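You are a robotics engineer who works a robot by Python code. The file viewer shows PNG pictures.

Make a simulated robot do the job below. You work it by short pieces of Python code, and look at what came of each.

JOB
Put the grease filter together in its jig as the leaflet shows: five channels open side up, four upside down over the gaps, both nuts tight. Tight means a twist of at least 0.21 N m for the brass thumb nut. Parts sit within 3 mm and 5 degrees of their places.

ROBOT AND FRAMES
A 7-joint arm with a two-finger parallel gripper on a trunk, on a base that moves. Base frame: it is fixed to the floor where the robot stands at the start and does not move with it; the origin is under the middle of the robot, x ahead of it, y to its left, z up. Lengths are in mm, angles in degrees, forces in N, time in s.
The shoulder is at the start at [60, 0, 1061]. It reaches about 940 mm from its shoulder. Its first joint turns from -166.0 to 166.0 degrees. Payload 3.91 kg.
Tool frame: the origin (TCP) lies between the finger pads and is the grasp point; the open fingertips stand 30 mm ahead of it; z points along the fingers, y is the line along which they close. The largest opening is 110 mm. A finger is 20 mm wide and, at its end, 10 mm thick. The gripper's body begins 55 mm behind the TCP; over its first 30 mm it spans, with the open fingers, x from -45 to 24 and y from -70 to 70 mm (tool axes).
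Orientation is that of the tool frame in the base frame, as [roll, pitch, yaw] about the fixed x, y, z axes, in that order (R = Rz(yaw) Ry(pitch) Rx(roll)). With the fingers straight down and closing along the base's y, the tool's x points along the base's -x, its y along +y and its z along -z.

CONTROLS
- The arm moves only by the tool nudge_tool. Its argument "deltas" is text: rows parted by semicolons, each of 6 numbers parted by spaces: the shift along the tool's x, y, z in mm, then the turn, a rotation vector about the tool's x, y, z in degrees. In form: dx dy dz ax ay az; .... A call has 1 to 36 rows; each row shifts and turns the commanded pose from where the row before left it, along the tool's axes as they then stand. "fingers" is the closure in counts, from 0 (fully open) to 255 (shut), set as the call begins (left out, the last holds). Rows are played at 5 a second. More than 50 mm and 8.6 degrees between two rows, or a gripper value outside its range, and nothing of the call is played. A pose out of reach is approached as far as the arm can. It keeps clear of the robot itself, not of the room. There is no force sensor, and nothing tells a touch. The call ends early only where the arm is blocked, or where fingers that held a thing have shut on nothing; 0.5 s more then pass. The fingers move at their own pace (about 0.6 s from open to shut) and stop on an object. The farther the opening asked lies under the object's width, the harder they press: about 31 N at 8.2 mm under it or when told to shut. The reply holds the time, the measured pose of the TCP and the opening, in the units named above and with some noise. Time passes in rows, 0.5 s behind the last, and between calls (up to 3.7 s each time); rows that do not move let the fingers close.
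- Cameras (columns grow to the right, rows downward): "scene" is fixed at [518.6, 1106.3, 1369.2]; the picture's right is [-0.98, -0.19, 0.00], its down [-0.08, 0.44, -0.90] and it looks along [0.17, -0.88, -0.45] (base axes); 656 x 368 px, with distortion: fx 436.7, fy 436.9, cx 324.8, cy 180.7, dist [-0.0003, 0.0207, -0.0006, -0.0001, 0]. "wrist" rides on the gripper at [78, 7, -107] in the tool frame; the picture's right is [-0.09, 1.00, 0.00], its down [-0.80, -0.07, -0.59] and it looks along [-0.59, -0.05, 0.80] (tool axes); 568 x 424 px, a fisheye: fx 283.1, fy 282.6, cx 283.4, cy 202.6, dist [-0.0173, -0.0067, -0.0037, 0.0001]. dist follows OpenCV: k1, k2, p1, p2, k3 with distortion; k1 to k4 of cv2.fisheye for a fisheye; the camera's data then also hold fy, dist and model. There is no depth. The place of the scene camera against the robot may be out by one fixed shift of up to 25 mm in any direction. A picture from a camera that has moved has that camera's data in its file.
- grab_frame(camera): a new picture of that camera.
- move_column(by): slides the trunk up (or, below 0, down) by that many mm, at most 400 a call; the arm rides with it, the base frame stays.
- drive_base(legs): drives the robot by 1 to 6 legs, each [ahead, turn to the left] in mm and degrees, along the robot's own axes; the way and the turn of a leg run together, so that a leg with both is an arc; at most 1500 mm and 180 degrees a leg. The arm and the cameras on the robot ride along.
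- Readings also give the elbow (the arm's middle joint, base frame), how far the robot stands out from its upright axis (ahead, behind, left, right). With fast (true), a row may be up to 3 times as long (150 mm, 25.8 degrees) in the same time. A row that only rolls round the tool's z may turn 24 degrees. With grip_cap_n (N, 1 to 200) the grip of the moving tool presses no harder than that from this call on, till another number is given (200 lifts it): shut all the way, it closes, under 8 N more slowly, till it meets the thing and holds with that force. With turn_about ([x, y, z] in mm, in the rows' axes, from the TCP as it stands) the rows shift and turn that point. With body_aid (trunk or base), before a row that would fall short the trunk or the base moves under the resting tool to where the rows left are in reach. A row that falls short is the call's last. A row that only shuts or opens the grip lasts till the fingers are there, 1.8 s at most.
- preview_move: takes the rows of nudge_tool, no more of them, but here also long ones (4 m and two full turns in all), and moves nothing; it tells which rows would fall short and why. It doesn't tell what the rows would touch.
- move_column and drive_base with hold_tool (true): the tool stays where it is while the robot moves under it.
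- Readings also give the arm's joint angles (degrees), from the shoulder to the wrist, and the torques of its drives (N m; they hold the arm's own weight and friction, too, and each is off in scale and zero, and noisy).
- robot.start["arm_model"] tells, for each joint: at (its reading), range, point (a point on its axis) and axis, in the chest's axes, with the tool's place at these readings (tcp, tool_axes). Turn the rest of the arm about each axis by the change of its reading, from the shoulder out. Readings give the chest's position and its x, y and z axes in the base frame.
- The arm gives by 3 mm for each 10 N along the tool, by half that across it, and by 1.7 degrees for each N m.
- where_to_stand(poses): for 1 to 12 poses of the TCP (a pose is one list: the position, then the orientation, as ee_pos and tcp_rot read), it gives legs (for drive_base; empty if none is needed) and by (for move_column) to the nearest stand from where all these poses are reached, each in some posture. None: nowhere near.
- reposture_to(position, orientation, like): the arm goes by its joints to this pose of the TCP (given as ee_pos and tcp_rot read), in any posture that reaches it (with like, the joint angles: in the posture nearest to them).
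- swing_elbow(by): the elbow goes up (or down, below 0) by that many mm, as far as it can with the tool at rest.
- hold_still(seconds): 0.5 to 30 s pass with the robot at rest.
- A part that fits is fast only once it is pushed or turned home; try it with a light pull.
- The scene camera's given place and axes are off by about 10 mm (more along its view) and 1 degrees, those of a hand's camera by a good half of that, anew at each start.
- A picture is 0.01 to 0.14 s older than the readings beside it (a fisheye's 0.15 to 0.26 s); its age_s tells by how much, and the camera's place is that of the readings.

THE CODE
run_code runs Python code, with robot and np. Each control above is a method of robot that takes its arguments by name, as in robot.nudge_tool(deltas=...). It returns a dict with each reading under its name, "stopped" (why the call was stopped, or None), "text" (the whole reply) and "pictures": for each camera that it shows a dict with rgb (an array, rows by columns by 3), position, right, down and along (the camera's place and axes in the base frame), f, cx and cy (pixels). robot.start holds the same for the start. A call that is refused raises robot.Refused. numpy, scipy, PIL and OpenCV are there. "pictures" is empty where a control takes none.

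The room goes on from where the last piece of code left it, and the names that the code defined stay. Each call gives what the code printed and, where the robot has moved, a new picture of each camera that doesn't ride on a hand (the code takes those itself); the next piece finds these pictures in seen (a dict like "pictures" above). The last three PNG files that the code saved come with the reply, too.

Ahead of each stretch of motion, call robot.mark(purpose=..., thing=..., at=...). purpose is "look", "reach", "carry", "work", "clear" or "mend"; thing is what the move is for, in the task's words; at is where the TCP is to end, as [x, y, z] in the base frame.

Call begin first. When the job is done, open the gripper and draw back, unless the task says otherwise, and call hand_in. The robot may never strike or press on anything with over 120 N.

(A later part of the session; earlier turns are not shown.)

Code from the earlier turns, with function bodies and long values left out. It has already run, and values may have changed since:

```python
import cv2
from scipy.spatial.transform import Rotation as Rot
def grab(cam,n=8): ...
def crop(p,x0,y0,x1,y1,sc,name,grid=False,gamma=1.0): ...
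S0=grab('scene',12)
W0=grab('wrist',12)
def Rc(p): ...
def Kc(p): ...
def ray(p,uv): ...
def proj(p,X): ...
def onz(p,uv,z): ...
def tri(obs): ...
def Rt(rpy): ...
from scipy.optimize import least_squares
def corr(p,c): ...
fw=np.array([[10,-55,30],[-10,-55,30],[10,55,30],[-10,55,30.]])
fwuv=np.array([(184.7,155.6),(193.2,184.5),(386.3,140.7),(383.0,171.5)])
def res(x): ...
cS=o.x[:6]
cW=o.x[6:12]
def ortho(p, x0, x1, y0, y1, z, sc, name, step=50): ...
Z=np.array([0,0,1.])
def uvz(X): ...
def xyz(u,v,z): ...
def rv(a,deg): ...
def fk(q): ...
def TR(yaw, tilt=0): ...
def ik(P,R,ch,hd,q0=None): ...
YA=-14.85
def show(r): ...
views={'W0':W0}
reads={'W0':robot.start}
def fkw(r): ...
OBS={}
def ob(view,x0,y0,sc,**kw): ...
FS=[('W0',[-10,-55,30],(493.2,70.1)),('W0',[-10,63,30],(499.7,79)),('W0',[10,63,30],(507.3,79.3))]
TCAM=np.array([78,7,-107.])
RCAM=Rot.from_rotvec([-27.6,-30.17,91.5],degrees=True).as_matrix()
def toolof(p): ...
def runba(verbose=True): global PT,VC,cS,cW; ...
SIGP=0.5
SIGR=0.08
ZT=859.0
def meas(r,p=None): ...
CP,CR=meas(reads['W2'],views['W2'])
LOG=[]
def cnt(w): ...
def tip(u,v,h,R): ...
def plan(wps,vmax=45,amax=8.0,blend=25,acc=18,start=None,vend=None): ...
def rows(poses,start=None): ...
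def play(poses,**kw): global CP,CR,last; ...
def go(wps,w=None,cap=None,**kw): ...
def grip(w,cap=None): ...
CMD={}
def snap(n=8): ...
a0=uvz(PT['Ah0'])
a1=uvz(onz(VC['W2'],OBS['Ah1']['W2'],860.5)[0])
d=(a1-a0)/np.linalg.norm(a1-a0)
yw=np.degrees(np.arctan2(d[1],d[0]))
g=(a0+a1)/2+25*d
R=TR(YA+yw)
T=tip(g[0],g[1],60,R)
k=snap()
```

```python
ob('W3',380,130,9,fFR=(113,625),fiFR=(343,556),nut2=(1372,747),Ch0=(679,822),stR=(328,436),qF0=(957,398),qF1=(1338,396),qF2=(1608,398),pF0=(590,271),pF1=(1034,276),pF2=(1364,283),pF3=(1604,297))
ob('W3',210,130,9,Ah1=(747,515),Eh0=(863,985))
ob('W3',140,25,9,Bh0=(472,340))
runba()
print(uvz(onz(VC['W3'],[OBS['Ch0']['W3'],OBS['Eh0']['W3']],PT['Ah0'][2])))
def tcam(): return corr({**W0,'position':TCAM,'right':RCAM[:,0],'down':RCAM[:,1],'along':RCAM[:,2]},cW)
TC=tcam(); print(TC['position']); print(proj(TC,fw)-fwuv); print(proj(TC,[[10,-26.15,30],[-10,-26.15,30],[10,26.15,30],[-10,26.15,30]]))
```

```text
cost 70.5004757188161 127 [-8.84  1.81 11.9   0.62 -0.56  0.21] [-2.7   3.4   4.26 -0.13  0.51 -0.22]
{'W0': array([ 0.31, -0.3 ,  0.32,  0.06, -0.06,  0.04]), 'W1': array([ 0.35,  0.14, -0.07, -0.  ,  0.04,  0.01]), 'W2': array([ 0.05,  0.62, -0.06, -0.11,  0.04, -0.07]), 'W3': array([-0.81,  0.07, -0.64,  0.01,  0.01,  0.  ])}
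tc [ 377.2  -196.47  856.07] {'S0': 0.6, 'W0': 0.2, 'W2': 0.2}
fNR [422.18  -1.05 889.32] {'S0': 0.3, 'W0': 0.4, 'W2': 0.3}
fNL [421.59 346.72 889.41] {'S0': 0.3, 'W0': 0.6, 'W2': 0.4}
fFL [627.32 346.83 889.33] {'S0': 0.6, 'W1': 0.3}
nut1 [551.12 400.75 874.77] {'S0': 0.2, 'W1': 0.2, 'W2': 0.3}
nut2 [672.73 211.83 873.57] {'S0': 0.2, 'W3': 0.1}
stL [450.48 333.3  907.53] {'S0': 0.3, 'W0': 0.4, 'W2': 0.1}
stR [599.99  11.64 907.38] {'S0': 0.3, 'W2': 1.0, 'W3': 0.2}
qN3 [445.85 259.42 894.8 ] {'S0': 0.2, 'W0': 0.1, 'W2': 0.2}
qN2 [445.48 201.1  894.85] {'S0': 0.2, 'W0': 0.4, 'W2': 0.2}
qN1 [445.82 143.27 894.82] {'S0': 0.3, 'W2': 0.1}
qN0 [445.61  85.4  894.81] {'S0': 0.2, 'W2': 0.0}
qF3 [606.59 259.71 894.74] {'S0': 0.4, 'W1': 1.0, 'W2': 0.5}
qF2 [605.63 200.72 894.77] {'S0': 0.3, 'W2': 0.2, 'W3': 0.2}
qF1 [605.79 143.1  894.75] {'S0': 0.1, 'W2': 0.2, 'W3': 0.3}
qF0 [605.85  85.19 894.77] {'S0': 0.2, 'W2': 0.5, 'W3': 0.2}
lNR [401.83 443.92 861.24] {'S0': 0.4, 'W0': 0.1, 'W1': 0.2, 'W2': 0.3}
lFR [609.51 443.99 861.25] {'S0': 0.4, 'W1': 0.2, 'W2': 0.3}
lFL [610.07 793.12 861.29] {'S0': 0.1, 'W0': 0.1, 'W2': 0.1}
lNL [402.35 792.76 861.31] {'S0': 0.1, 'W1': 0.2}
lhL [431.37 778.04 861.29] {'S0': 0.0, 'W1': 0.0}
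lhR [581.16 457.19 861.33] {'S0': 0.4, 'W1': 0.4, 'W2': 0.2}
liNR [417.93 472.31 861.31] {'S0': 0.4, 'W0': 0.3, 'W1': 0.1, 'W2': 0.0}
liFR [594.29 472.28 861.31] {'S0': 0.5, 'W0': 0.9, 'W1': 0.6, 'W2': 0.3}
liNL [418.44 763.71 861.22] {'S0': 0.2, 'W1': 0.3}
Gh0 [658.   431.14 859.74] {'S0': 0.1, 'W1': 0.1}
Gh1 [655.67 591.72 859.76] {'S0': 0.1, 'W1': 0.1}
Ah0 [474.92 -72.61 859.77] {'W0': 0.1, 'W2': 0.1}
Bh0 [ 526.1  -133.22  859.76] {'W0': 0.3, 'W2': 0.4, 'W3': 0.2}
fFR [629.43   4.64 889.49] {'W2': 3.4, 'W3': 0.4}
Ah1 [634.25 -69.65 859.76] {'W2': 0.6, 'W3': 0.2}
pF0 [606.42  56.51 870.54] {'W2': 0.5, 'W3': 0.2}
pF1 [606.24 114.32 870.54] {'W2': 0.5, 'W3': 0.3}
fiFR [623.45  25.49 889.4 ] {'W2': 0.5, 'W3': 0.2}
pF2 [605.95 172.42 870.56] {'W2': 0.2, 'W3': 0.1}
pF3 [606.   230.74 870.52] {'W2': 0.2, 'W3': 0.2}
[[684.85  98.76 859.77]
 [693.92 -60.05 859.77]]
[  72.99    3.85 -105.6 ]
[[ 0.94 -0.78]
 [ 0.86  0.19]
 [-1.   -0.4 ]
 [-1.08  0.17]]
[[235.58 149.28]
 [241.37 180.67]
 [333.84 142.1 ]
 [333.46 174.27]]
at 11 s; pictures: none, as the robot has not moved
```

```python
del OBS['fFR']['W3']; runba(False); TC=tcam()
ZT=PT['Ah0'][2]-1; print(ZT)
a0=uvz(PT['Ah0']); a1=uvz(PT['Ah1']); d=(a1-a0)/np.linalg.norm(a1-a0); yw=np.degrees(np.arctan2(d[1],d[0])); g=(a0+a1)/2-6*d; print(g,yw)
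R=TR(YA+yw,15)
go([tip(g[0],g[1],35,R),tip(g[0],g[1],8+2.3,R)],blend=10,vend=12)
grip(0); k=snap(); crop(views[k],0,0,568,260,3,'a.png',20);
```

```text
cost 52.9706477117834 125 [-9.04  2.01 11.7   0.63 -0.55  0.23] [-2.63  3.33  4.2  -0.16  0.49 -0.22]
{'W0': array([ 0.27, -0.35,  0.3 ,  0.07, -0.06,  0.04]), 'W1': array([ 0.33,  0.12, -0.06,  0.  ,  0.03,  0.01]), 'W2': array([ 0.06,  0.58, -0.05, -0.11,  0.04, -0.06]), 'W3': array([-0.73,  0.15, -0.68, -0.  ,  0.  , -0.01])}
858.7675150742123
[548.69 -71.3  859.77] 1.1027635843554755
t 12.4 tip [550.76 -71.43  10.05] err [ 2.17 -0.1  -0.23] [-0.03  0.18 -0.11] w 52.3 q [ 44  37  -6 104  29  32 -72] tq [-0.16, -20.99, 0.2, -7.61, 0.26, -0.01, 0.1] ch 1061.4
t 13.3 tip [550.84 -70.97  10.64] err [2.25 0.37 0.37] [-0.08  0.2  -0.02] w 43.4 q [ 44  37  -6 104  29  32 -72] tq [0.8, -21.21, 0.76, -7.0, 0.4, -0.1, 0.01] ch 1061.4
W4
at 13 s; pictures: scene, a.png
```

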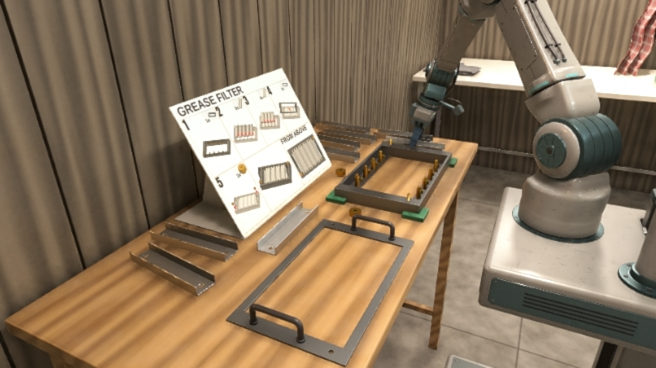

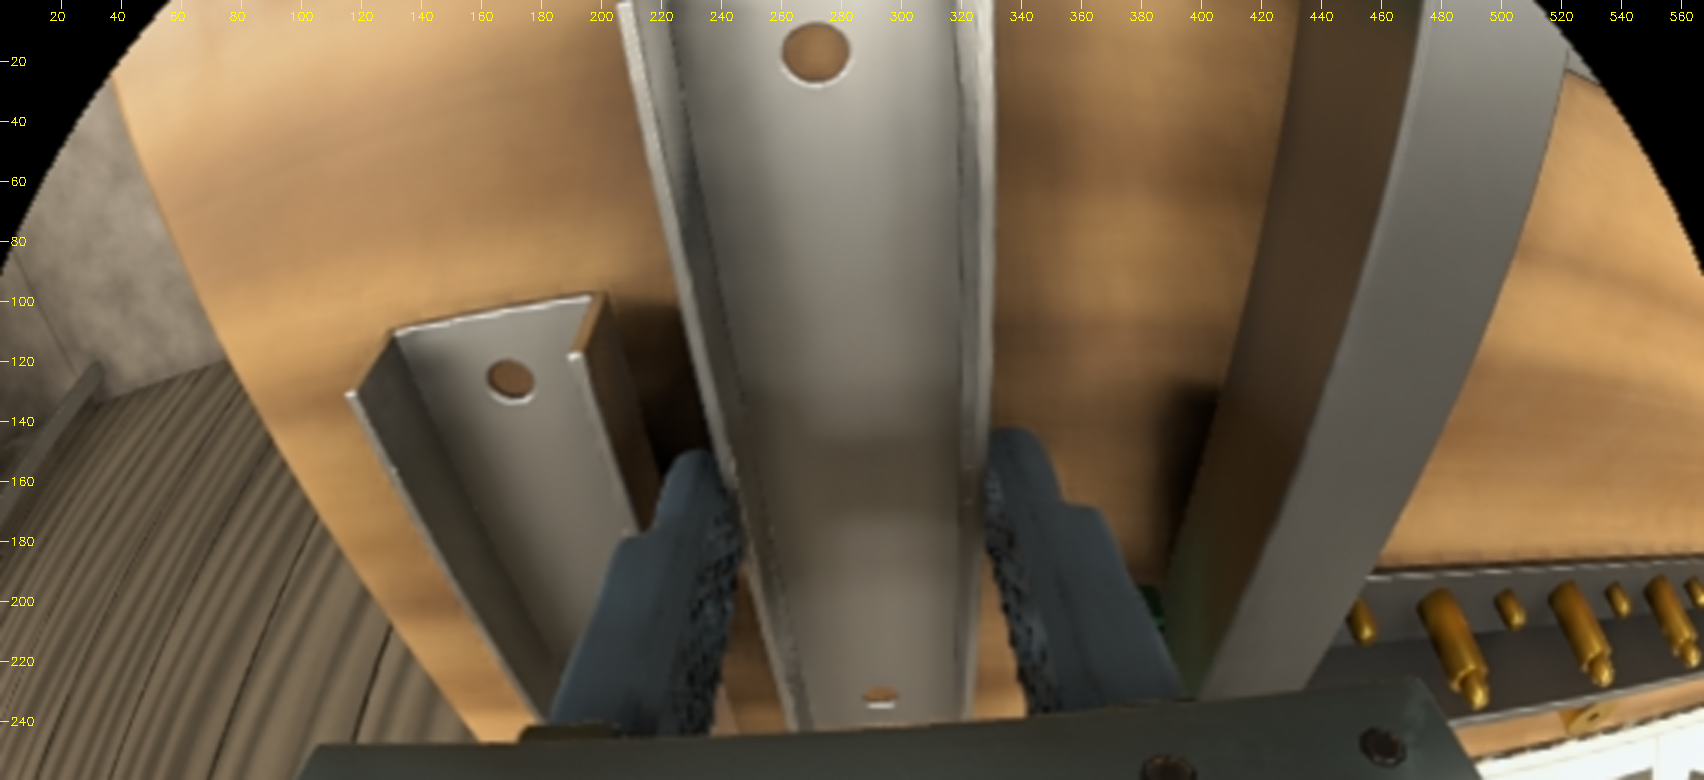

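```python
from scipy import ndimage as ndi
def hole(p,uv,rad):
    u,v=int(round(uv[0])),int(round(uv[1])); y0=max(0,v-rad); x0=max(0,u-rad); a=p['rgb'][y0:v+rad+1,x0:u+rad+1]
    a=cv2.resize(a,None,fx=4,fy=4,interpolation=cv2.INTER_CUBIC); s=(a[...,0]-a[...,2])/(a[...,0]+10)
    c=(int((uv[1]-y0+.5)*4),int((uv[0]-x0+.5)*4)); hi=s[c]; m=s>(hi+np.percentile(s,30))/2
    l,_=ndi.label(m); m=l==l[c]; yy,xx=np.nonzero(m); return np.array([x0+(xx.mean()+.5)/4-.5,y0+(yy.mean()+.5)/4-.5]),(np.ptp(xx)+1)/4,(np.ptp(yy)+1)/4
p=VC['W4']
for uv,rad in (((271,16),16),((292.5,231),8),((170,126),13)):
    h=hole(p,uv,rad); X=onz(p,h[0],ZT+1)[0]; print(h,uvz(X),h[1]/283*np.linalg.norm(X-p['position']))
crop(p,190,130,380,250,9,'a.png',10,0.8); crop(p,100,0,340,140,7,'b.png',10);crop(p,430,170,568,250,9,'c.png',10);
print(proj(TC,[[10,-21.7,30],[10,21.7,30]]))
```

```text
(array([271.44,  16.97]), np.float64(21.5), np.float64(19.0)) [474.59 -72.72 859.77] 9.524758766091514
(array([292.91, 230.94]), np.float64(10.0), np.float64(4.75)) [635.17 -69.5  859.77] 7.960203599124242
(array([169.69, 125.86]), np.float64(14.75), np.float64(11.75)) [ 526.2  -132.66  859.77] 8.307429222333665
[[243.72 148.51]
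 [325.5  142.53]]
at 13 s; pictures: a.png, b.png, c.png
```

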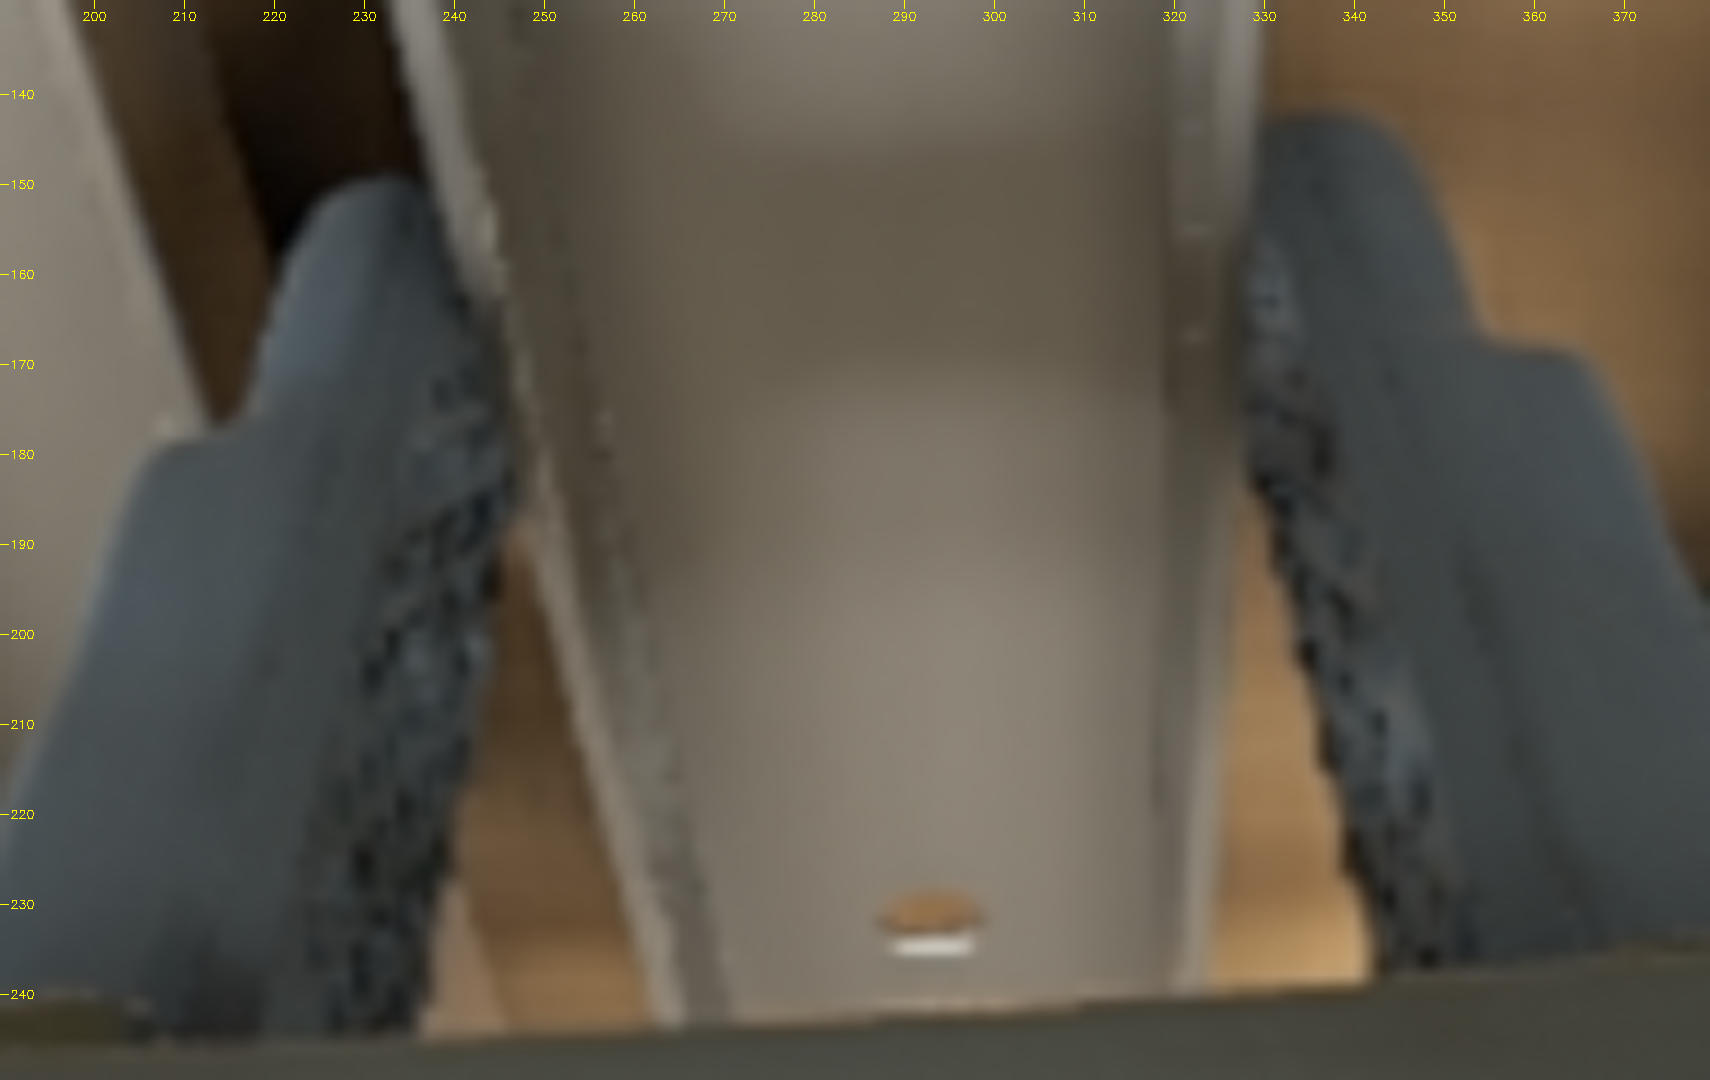

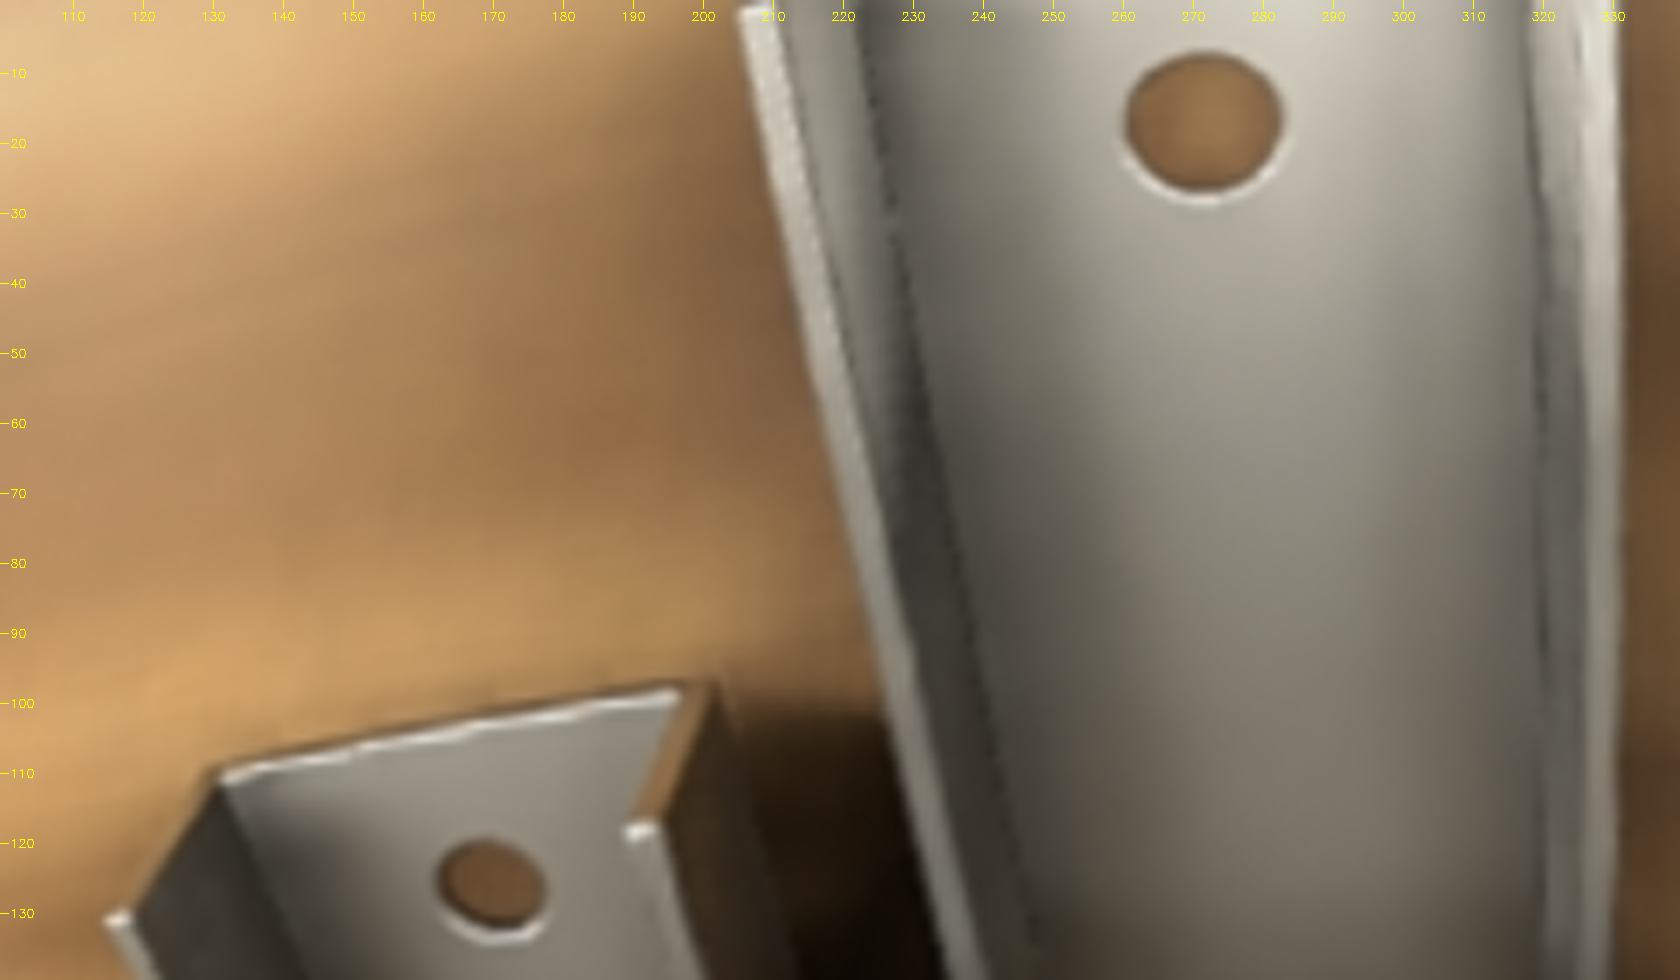

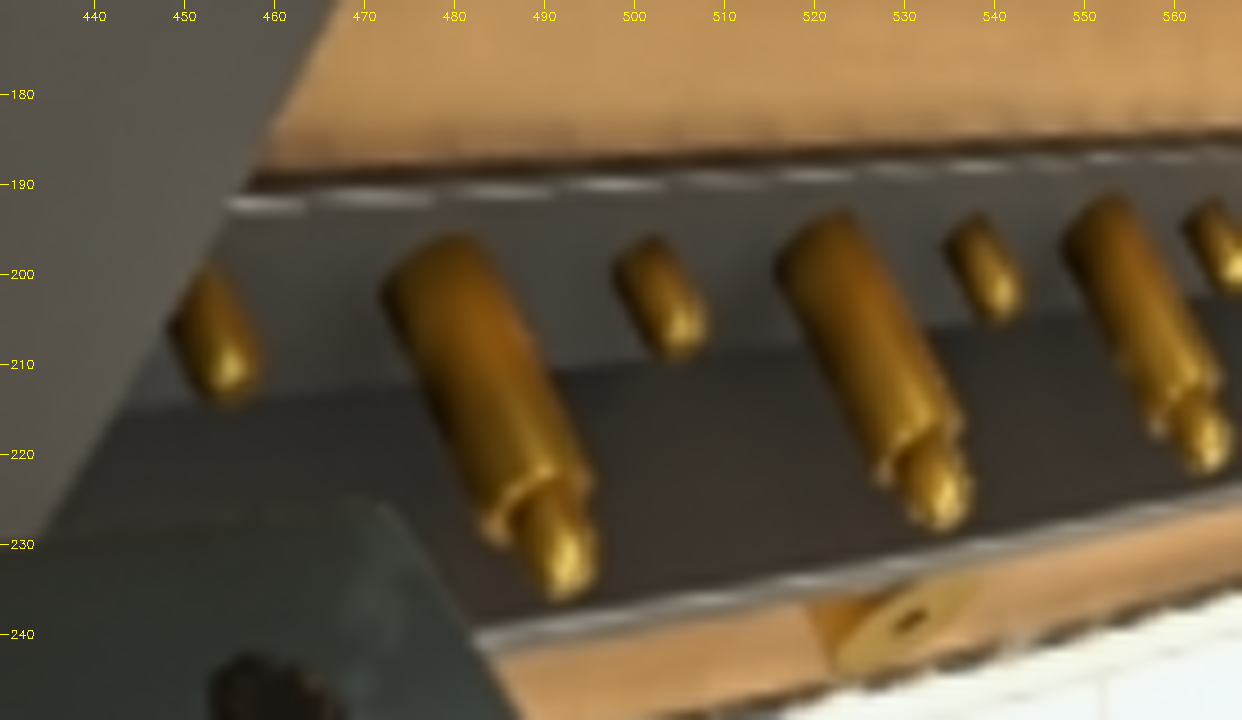

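```python
print(last['text'])
b=onz(p,[(128.7,108.3),(202,96.6)],ZT); print(uvz(b),np.linalg.norm(b[0]-b[1]))
for hh in (16,18,20):
    t=onz(p,[(114.3,130.5),(193.3,117.3)],ZT+hh); print(hh,uvz(t),np.linalg.norm(t[0]-t[1]))
    t=onz(p,[(205,1),(330.2,5),(232.5,130),(329.8,130),(261.5,243),(324,238)],ZT+hh); print(uvz(t)[:,:2].ravel())
for n in ('fiNR','fiNL','fiFR','fFR'): print(n,uvz(onz(VC['W2'],OBS[n]['W2'],PT['fNR'][2])))
for n in range(5): print(uvz(onz(VC['W2'],[OBS['pN%d'%n]['W2'],OBS['pF%d'%n]['W2']],PT['pF0'][2])).ravel())
print('ledge',[uvz(tri([(VC['W3'],a),(VC['W4'],b),(VC['W2'],c)])[0])-[0,0,ZT] for a,b,c in [((465,154),(477.5,200.3),(281.4,212.6)),((479.7,168.3),(489,225.8),(281.2,222.3))]])
```

```text
clock: 13.3
ee_pos: [506.4, -208.3, 898.1]
tcp_rot: [-180.0, 14.7, 166.2]
width: 43.4
joint angles: [43.5, 36.8, -6.4, 104.1, 28.6, 32.5, -72.4]
joint torques: [0.8, -21.21, 0.76, -7.0, 0.4, -0.1, 0.01]
elbow: [355.5, 36.8, 1343.5]
joints allow a turn about the tool's z of: [270.0, -170.0]
trunk travel left (down, up): [-506.0, 104.0]
robot x, y, heading: [164.8, 274.8, -14.6]
stands out: [478.0, 259.0, 258.0, 436.0]
chest position: [166.0, 272.0, 1061.4]
chest axes: [[0.9684, -0.2495, 0.0], [0.2495, 0.9684, 0.0001], [0.0, -0.0001, 1.0]]
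[[ 510.69 -153.61  858.77]
 [ 511.69 -110.43  858.77]] 43.19755301057503
16 [[ 513.17 -156.8   874.77]
 [ 513.38 -111.73  874.77]] 45.064131137065665
[460.99 -95.56 466.79 -50.71 523.11 -94.79 526.63 -49.17 626.37 -93.22 623.9  -46.9 ]
18 [[ 511.91 -155.15  876.77]
 [ 512.12 -110.93  876.77]] 44.221458588038445
[460.7  -95.06 466.39 -51.05 521.66 -94.31 525.12 -49.54 622.99 -92.77 620.57 -47.32]
20 [[ 510.65 -153.51  878.77]
 [ 510.86 -110.13  878.77]] 43.37878603901129
[460.42 -94.56 466.   -51.39 520.21 -93.82 523.61 -49.91 619.62 -92.31 617.24 -47.73]
fiNR [[427.14  26.08 888.88]]
fiNL [[428.26 319.47 888.88]]
fiFR [[622.93  25.16 888.88]]
fFR [[629.93  -1.56 888.88]]
[446.23  56.19 870.7  605.25  56.36 870.7 ]
[447.02 114.44 870.7  605.11 114.03 870.7 ]
[446.37 172.89 870.7  606.35 172.24 870.7 ]
[446.55 231.28 870.7  606.24 230.81 870.7 ]
[446.87 289.98 870.7  606.25 288.45 870.7 ]
ledge [array([605.73,  84.82,   3.69]), array([605.27,  84.47,  29.35])]
at 13 s; pictures: none, as the robot has not moved
```

```python
def inhand(k,h0,h1,z):
    p=VC[k]; a,b=onz(p,[h0,h1],z); P,R=toolof(views[k]); x=(b-a)/np.linalg.norm(b-a); F=np.array([x,np.cross(Z,x),Z]).T
    print('holes',uvz(a),uvz(b),np.linalg.norm(b-a)); c=a+80*x
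    o=(R.T@(c-P),R.T@F); print('in hand',o[0],o[1][:,0]); return o
def place(u,v,h,yaw=0,H=None):
    H=H or HOLD; F=rv(Z,YA+yaw); R=F@H[1].T; return (xyz(u,v,ZT+h)-R@H[0],R)
HOLD=inhand('W4',hole(p,(271,16),16)[0],hole(p,(292.5,231),8)[0],ZT+1)
JU,JV,JY=526.0,172.4,-0.1
def slot(i): return JU-(i-2)*58*np.sin(np.radians(JY)),JV+(i-2)*58
def up(h,du=0,dv=0): return (CP+xyz(du,dv,h),CR)
u,v=slot(2)
robot.mark(purpose='carry',thing='first channel',at=list(place(u,v,4,JY)[0]))
go([up(72),place(u,v,75,JY),place(u,v,42,JY)],blend=20,vend=12)
k=snap(); crop(views[k],0,0,568,260,3,'a.png',20);
```

```text
holes [474.59 -72.72 859.77] [635.17 -69.5  859.77] 160.6154886601608
in hand [-0.96 -0.1  40.07] [-0.97  0.    0.26]
t 15.9 tip [522.05 174.69  51.45] err [-0.53  2.29 -0.06] [-0.22 -0.15 -0.07] w 43.4 q [ 19  14  -5 136  22  17 -43] tq [0.23, -13.64, 0.84, -6.16, 0.19, -0.2, 0.03] ch 1061.4
W5
at 16 s; pictures: scene, a.png
```

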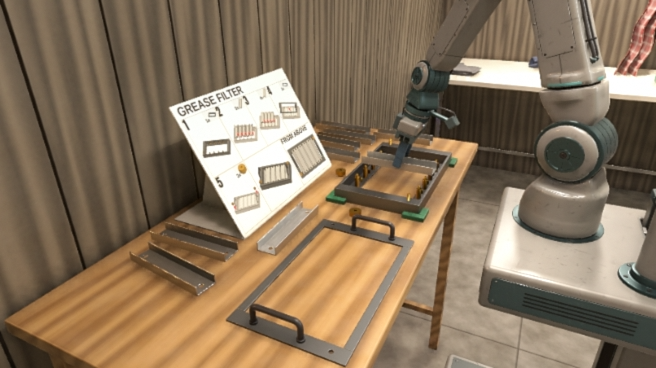

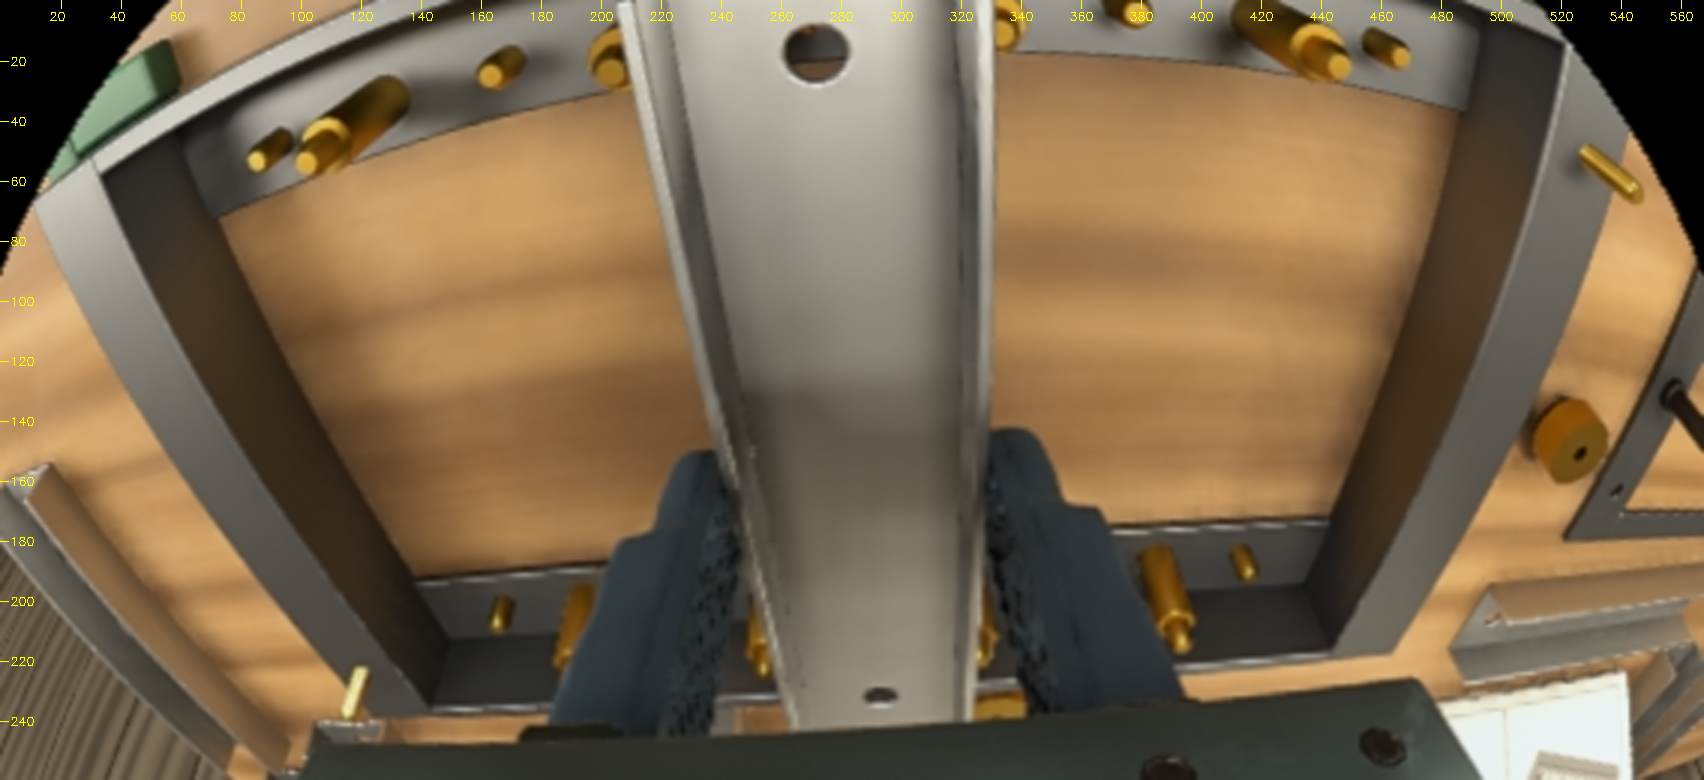

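```python
crop(views['W5'],0,0,230,80,8,'a.png',10);crop(views['W5'],320,0,568,80,7,'b.png',10);crop(views['W5'],100,170,480,250,5,'c.png',10)
print(last['ee_pos'],fkw(last)[0],views['W5']['raw'][0],CP)
```

```text
[542.4, 37.1, 938.7] [541.66  37.3  939.54] [540.64  36.78 940.08] [541.89  34.87 939.27]
at 16 s; pictures: a.png, b.png, c.png
```

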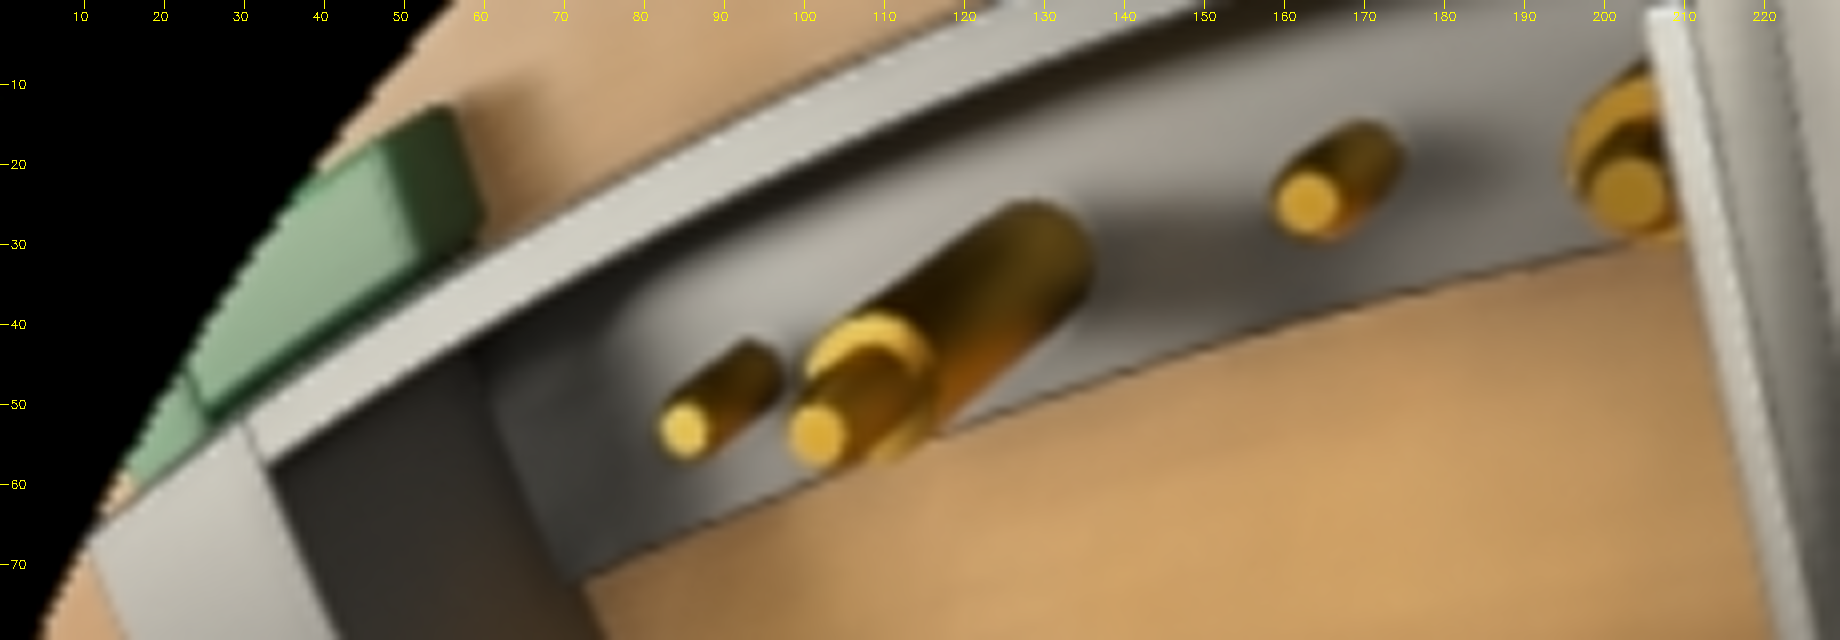

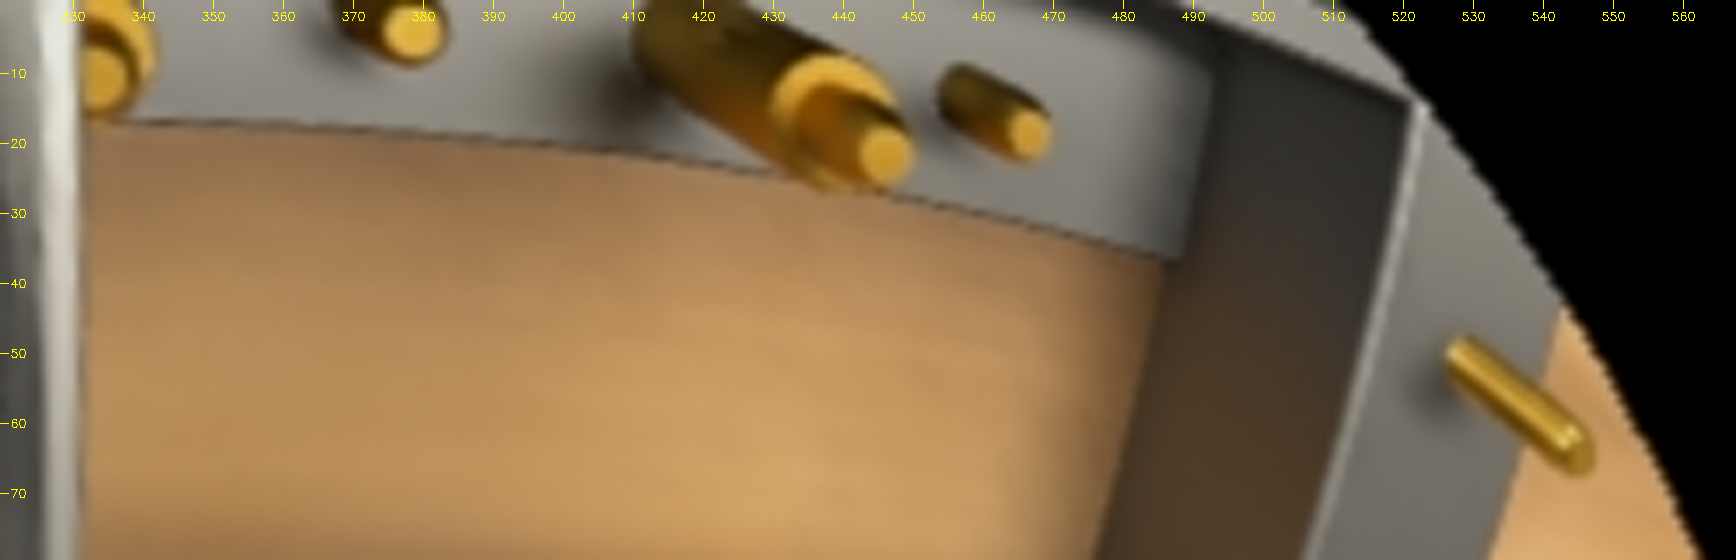

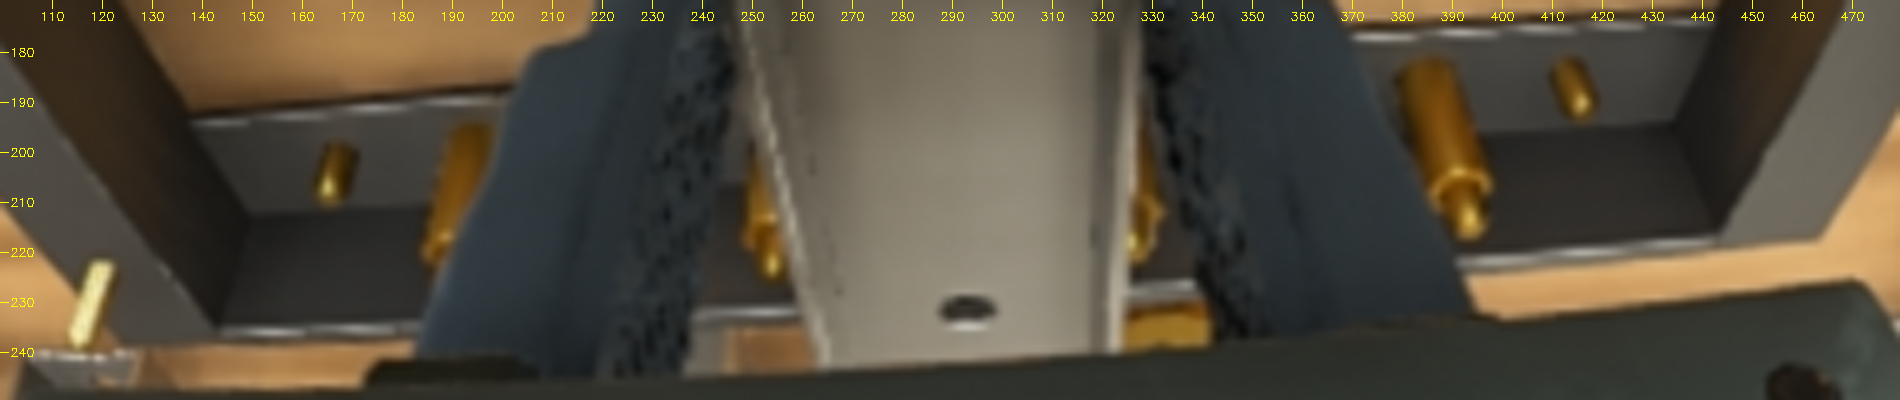

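```python
ob('W5',0,0,8,pN0=(685,431),qN0=(817,435),pN1=(1308,203),qN1=(1628,192),fiNR=(271,470),fNR=(86,536))
ob('W5',320,0,7,qN2=(96,76),pN3=(413,31),qN3=(886,154),pN4=(1028,133),fiNL=(1413,104),stL=(1581,459))
ob('W5',100,170,5,pF0=(328,196),pF4=(1582,109),qF3=(1471,230),qF1=(773,273),qF2=(1136,251),stR=(77,347),fiFR=(220,332),fiFL=(1716,240),fFL=(1822,241))
ob('W5',0,0,3,nut1=(1580,453),lFR=(1564,540),lhR=(1616,491))
ob('W4',430,170,9,pF0=(235,393),pF1=(684,349),pF2=(1005,313),qF0=(569,589),qF1=(949,520),qF2=(1213,463),nut2=(908,619))
OBS['Bh0']['W4']=hole(p,(170,126),13)[0]
runba(); TC=tcam()
ZT=PT['Bh0'][2]-1; print(ZT)
HOLD=inhand('W4',hole(p,(271,16),16)[0],hole(p,(292.5,231),8)[0],ZT+1)
def relz(k,uvs,H=None):
    # held holes, as seen through this view's camera, in table coordinates
    P,R=toolof(views[k]); H=H or HOLD; c=P+R@H[0]; x=R@H[1][:,0]
    return np.array([uvz(onz(VC[k],uv,(c+s*x)[2])[0])-[0,0,ZT] for uv,s in zip(uvs,(-80,80))])
print(relz('W5',[(271.44,16.97),(292.91,230.94)]))
print('post dia',np.linalg.norm(np.diff(onz(VC['W5'],[(437.5,7.2),(438.5,27)],ZT+28),axis=0)),'tip dia',np.linalg.norm(np.diff(onz(VC['W5'],[(198.3,23.5),(207.6,23.5)],ZT+36),axis=0)))
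```

```text
cost 86.3363637142144 187 [-8.44  2.89 12.23  0.66 -0.57  0.18] [-2.6   3.79  4.52  0.    0.49 -0.28]
{'W0': array([ 0.34, -0.14,  0.31,  0.03, -0.06,  0.08]), 'W1': array([ 0.53,  0.12, -0.  , -0.01,  0.06,  0.05]), 'W2': array([ 0.16,  0.52,  0.22, -0.16,  0.04, -0.07]), 'W3': array([-0.43,  0.04, -1.15,  0.02,  0.05, -0.03]), 'W4': array([-0.49, -0.97,  0.64,  0.05, -0.07, -0.1 ]), 'W5': array([-0.03,  1.32, -0.71, -0.01, -0.  ,  0.06])}
tc [ 377.23 -196.47  856.03] {'S0': 0.6, 'W0': 0.1, 'W2': 0.2}
fNR [422.22  -0.94 888.64] {'S0': 0.2, 'W0': 0.4, 'W2': 0.2, 'W5': 0.2}
fNL [421.53 346.7  888.74] {'S0': 0.4, 'W0': 0.5, 'W2': 0.4}
fFL [628.43 346.27 888.75] {'S0': 0.4, 'W1': 0.7, 'W5': 1.0}
nut1 [551.   400.51 874.06] {'S0': 0.2, 'W1': 0.2, 'W2': 0.3, 'W5': 0.1}
nut2 [672.14 212.93 872.96] {'S0': 0.4, 'W3': 0.1, 'W4': 0.3}
stL [450.68 332.78 907.39] {'S0': 0.2, 'W0': 0.4, 'W2': 0.4, 'W5': 0.3}
stR [599.76  12.2  907.35] {'S0': 0.4, 'W2': 1.0, 'W3': 0.1, 'W5': 0.1}
qN3 [445.64 259.44 894.79] {'S0': 0.2, 'W0': 0.1, 'W2': 0.3, 'W5': 0.1}
qN2 [445.55 201.62 894.81] {'S0': 0.3, 'W0': 0.3, 'W2': 0.6, 'W5': 0.2}
qN1 [445.66 143.24 894.82] {'S0': 0.2, 'W2': 0.1, 'W5': 0.0}
qN0 [445.72  85.35 894.82] {'S0': 0.2, 'W2': 0.2, 'W5': 0.1}
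qF3 [606.26 259.48 894.72] {'S0': 0.3, 'W1': 1.0, 'W2': 0.6, 'W5': 0.0}
qF2 [605.01 201.54 894.7 ] {'S0': 0.4, 'W2': 0.4, 'W3': 0.2, 'W5': 0.3, 'W4': 0.1}
qF1 [604.98 143.01 894.83] {'S0': 0.3, 'W2': 0.3, 'W3': 0.1, 'W5': 0.5, 'W4': 0.3}
qF0 [605.57  85.51 894.88] {'S0': 0.1, 'W2': 0.3, 'W3': 0.4, 'W4': 0.4}
lNR [401.67 443.71 860.56] {'S0': 0.4, 'W0': 0.2, 'W1': 0.2, 'W2': 0.2}
lFR [609.24 443.55 860.47] {'S0': 0.3, 'W1': 0.5, 'W2': 0.2, 'W5': 0.5}
lFL [609.67 792.95 860.57] {'S0': 0.1, 'W0': 0.1, 'W2': 0.2}
lNL [401.98 792.52 860.61] {'S0': 0.1, 'W1': 0.1}
lhL [431.   777.81 860.58] {'S0': 0.1, 'W1': 0.1}
lhR [581.   457.14 860.67] {'S0': 0.4, 'W1': 0.5, 'W2': 0.2, 'W5': 0.2}
liNR [417.75 472.12 860.63] {'S0': 0.4, 'W0': 0.4, 'W1': 0.1, 'W2': 0.1}
liFR [594.13 472.14 860.61] {'S0': 0.4, 'W0': 0.9, 'W1': 0.6, 'W2': 0.3}
liNL [418.07 763.49 860.51] {'S0': 0.2, 'W1': 0.3}
Gh0 [657.96 430.94 859.18] {'S0': 0.1, 'W1': 0.1}
Gh1 [655.38 591.61 859.19] {'S0': 0.1, 'W1': 0.1}
Ah0 [475.05 -72.62 859.21] {'W0': 0.1, 'W2': 0.1}
Bh0 [ 525.92 -133.11  859.18] {'W0': 0.4, 'W2': 0.6, 'W3': 0.2, 'W4': 0.2}
Ah1 [634.3  -69.14 859.21] {'W2': 0.6, 'W3': 0.2}
pN0 [445.9   56.27 871.67] {'W2': 0.1, 'W5': 0.1}
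pN1 [445.89 114.31 871.68] {'W2': 0.4, 'W5': 0.2}
pF0 [605.28  56.37 871.7 ] {'W2': 0.7, 'W3': 0.3, 'W5': 0.2, 'W4': 0.2}
pF1 [605.06 114.18 871.65] {'W2': 0.6, 'W3': 0.3, 'W4': 0.2}
fiNR [427.8   26.51 888.61] {'W2': 0.5, 'W5': 0.4}
fiFR [623.75  26.48 888.75] {'W2': 0.9, 'W3': 0.1, 'W5': 0.4}
pN3 [445.73 230.44 871.66] {'W2': 0.3, 'W5': 0.1}
pN4 [445.71 288.5  871.65] {'W2': 0.5, 'W5': 0.2}
pF2 [604.7  171.92 871.64] {'W2': 0.1, 'W3': 0.1, 'W4': 0.0}
pF3 [604.64 229.99 871.61] {'W2': 0.2, 'W3': 0.3}
pF4 [604.42 287.61 871.65] {'W2': 0.1, 'W5': 0.1}
fiNL [427.52 318.98 888.7 ] {'W2': 0.3, 'W5': 0.1}
858.1758828464383
holes [474.39 -73.45 859.18] [633.32 -70.09 859.18] 158.96367417688128
in hand [-0.6  -0.74 40.59] [-0.97  0.    0.26]
[[446.22 174.43  42.  ]
 [609.01 173.96  42.45]]
post dia 11.775034346846995 tip dia 4.402126455278917
at 16 s; pictures: none, as the robot has not moved
```

```python
JU,JV,JY=525.6,172.3,-0.1
HOLD=(np.array([-0.8,-0.2,40.6]),HOLD[1])
go([up(-9,-0.5,-2.0)],vend=8); k=snap(); crop(views[k],150,0,400,70,7,'a.png',10);crop(views[k],220,185,360,250,10,'b.png',10)
print(proj(VC[k],[PT[n] for n in ('qN1','qN2','pN1','pN3','qF1','qF2')]))
print(relz(k,[(271.44,16.97),(292.91,230.94)]))
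```

```text
t 16.6 tip [521.14 170.67  42.83] err [-0.92  0.27 -0.26] [-0.23 -0.12 -0.08] w 43.4 q [ 21  15  -3 136  24  16 -46] tq [0.45, -13.69, 1.12, -6.29, 0.29, -0.26, 0.03] ch 1061.4
W6
[[206.43  29.03]
 [346.89  16.75]
 [163.22  29.46]
 [392.38   9.92]
 [258.69 235.92]
 [332.61 231.21]]
[[445.33 170.56  32.77]
 [606.08 170.23  33.09]]
at 17 s; pictures: scene, a.png, b.png
```

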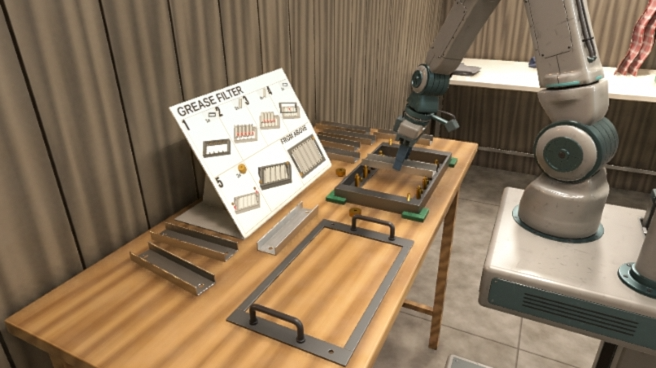

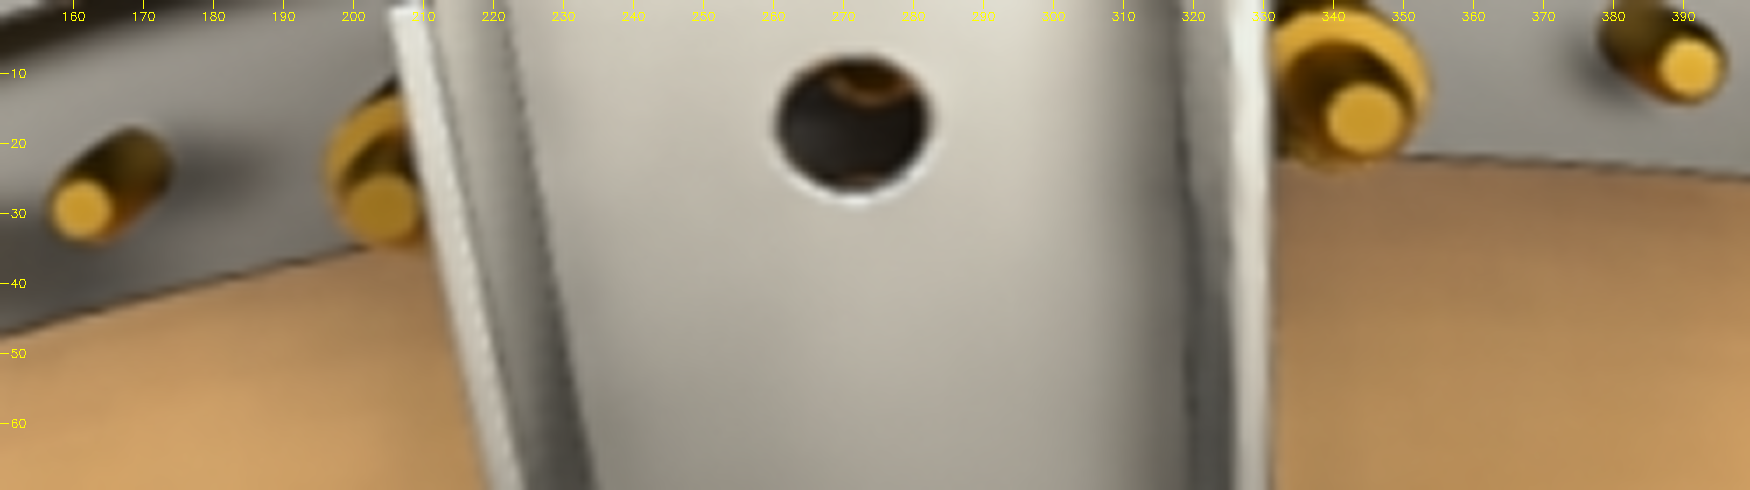

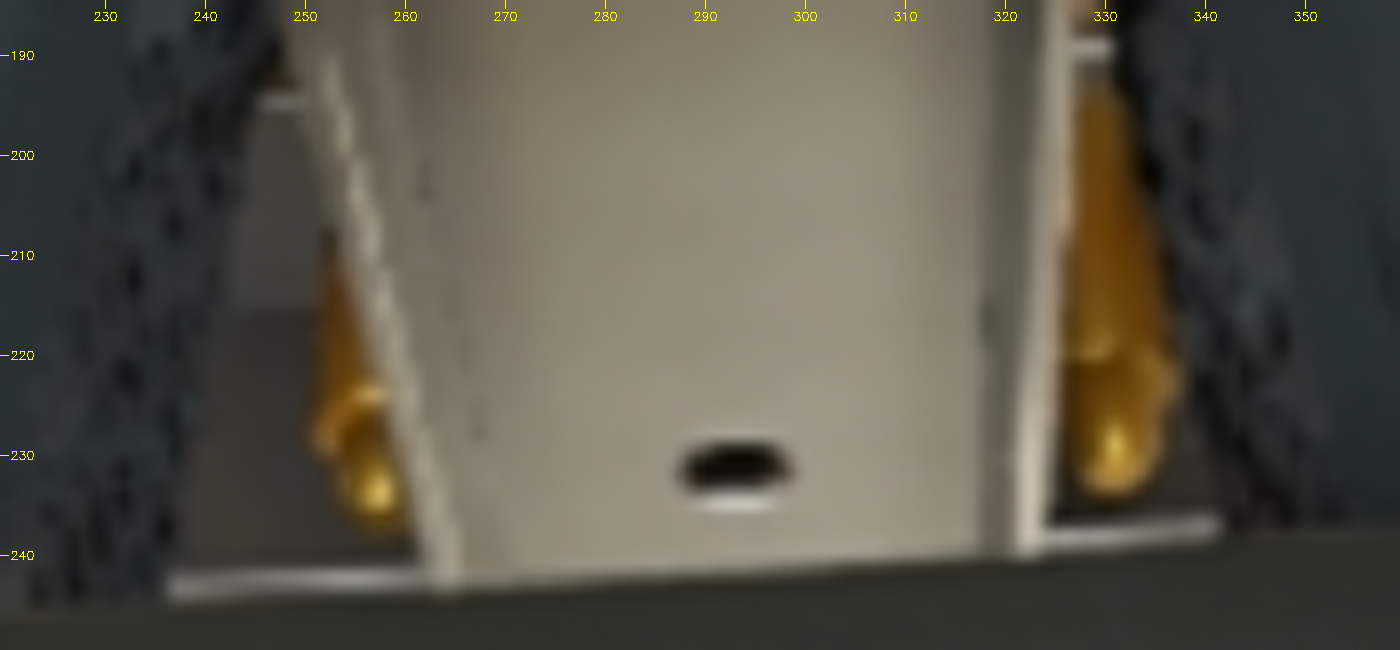

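```python
play([up(-1,0.3,1.5),up(-3,0.3,1.5),up(-8,.3,1.5),up(-15,.3,1.5),up(-21,.3,1.5),up(-26,.3,1.5),up(-28.5,.3,1.5)])
k=snap(); crop(views[k],0,0,568,260,3,'a.png',20); print(relz(k,[(271.44,16.97),(292.91,230.94)]))
```

```text
t 18.3 tip [522.   172.62  15.6 ] err [-0.36  0.73  1.  ] [-0.25 -0.13 -0.05] w 43.4 q [ 25  20   1 137  28  11 -49] tq [0.66, -14.46, 1.34, -5.99, 0.26, -0.22, -0.01] ch 1061.4
W7
[[446.25 172.5    5.33]
 [607.   172.3    5.74]]
at 18 s; pictures: scene, a.png
```

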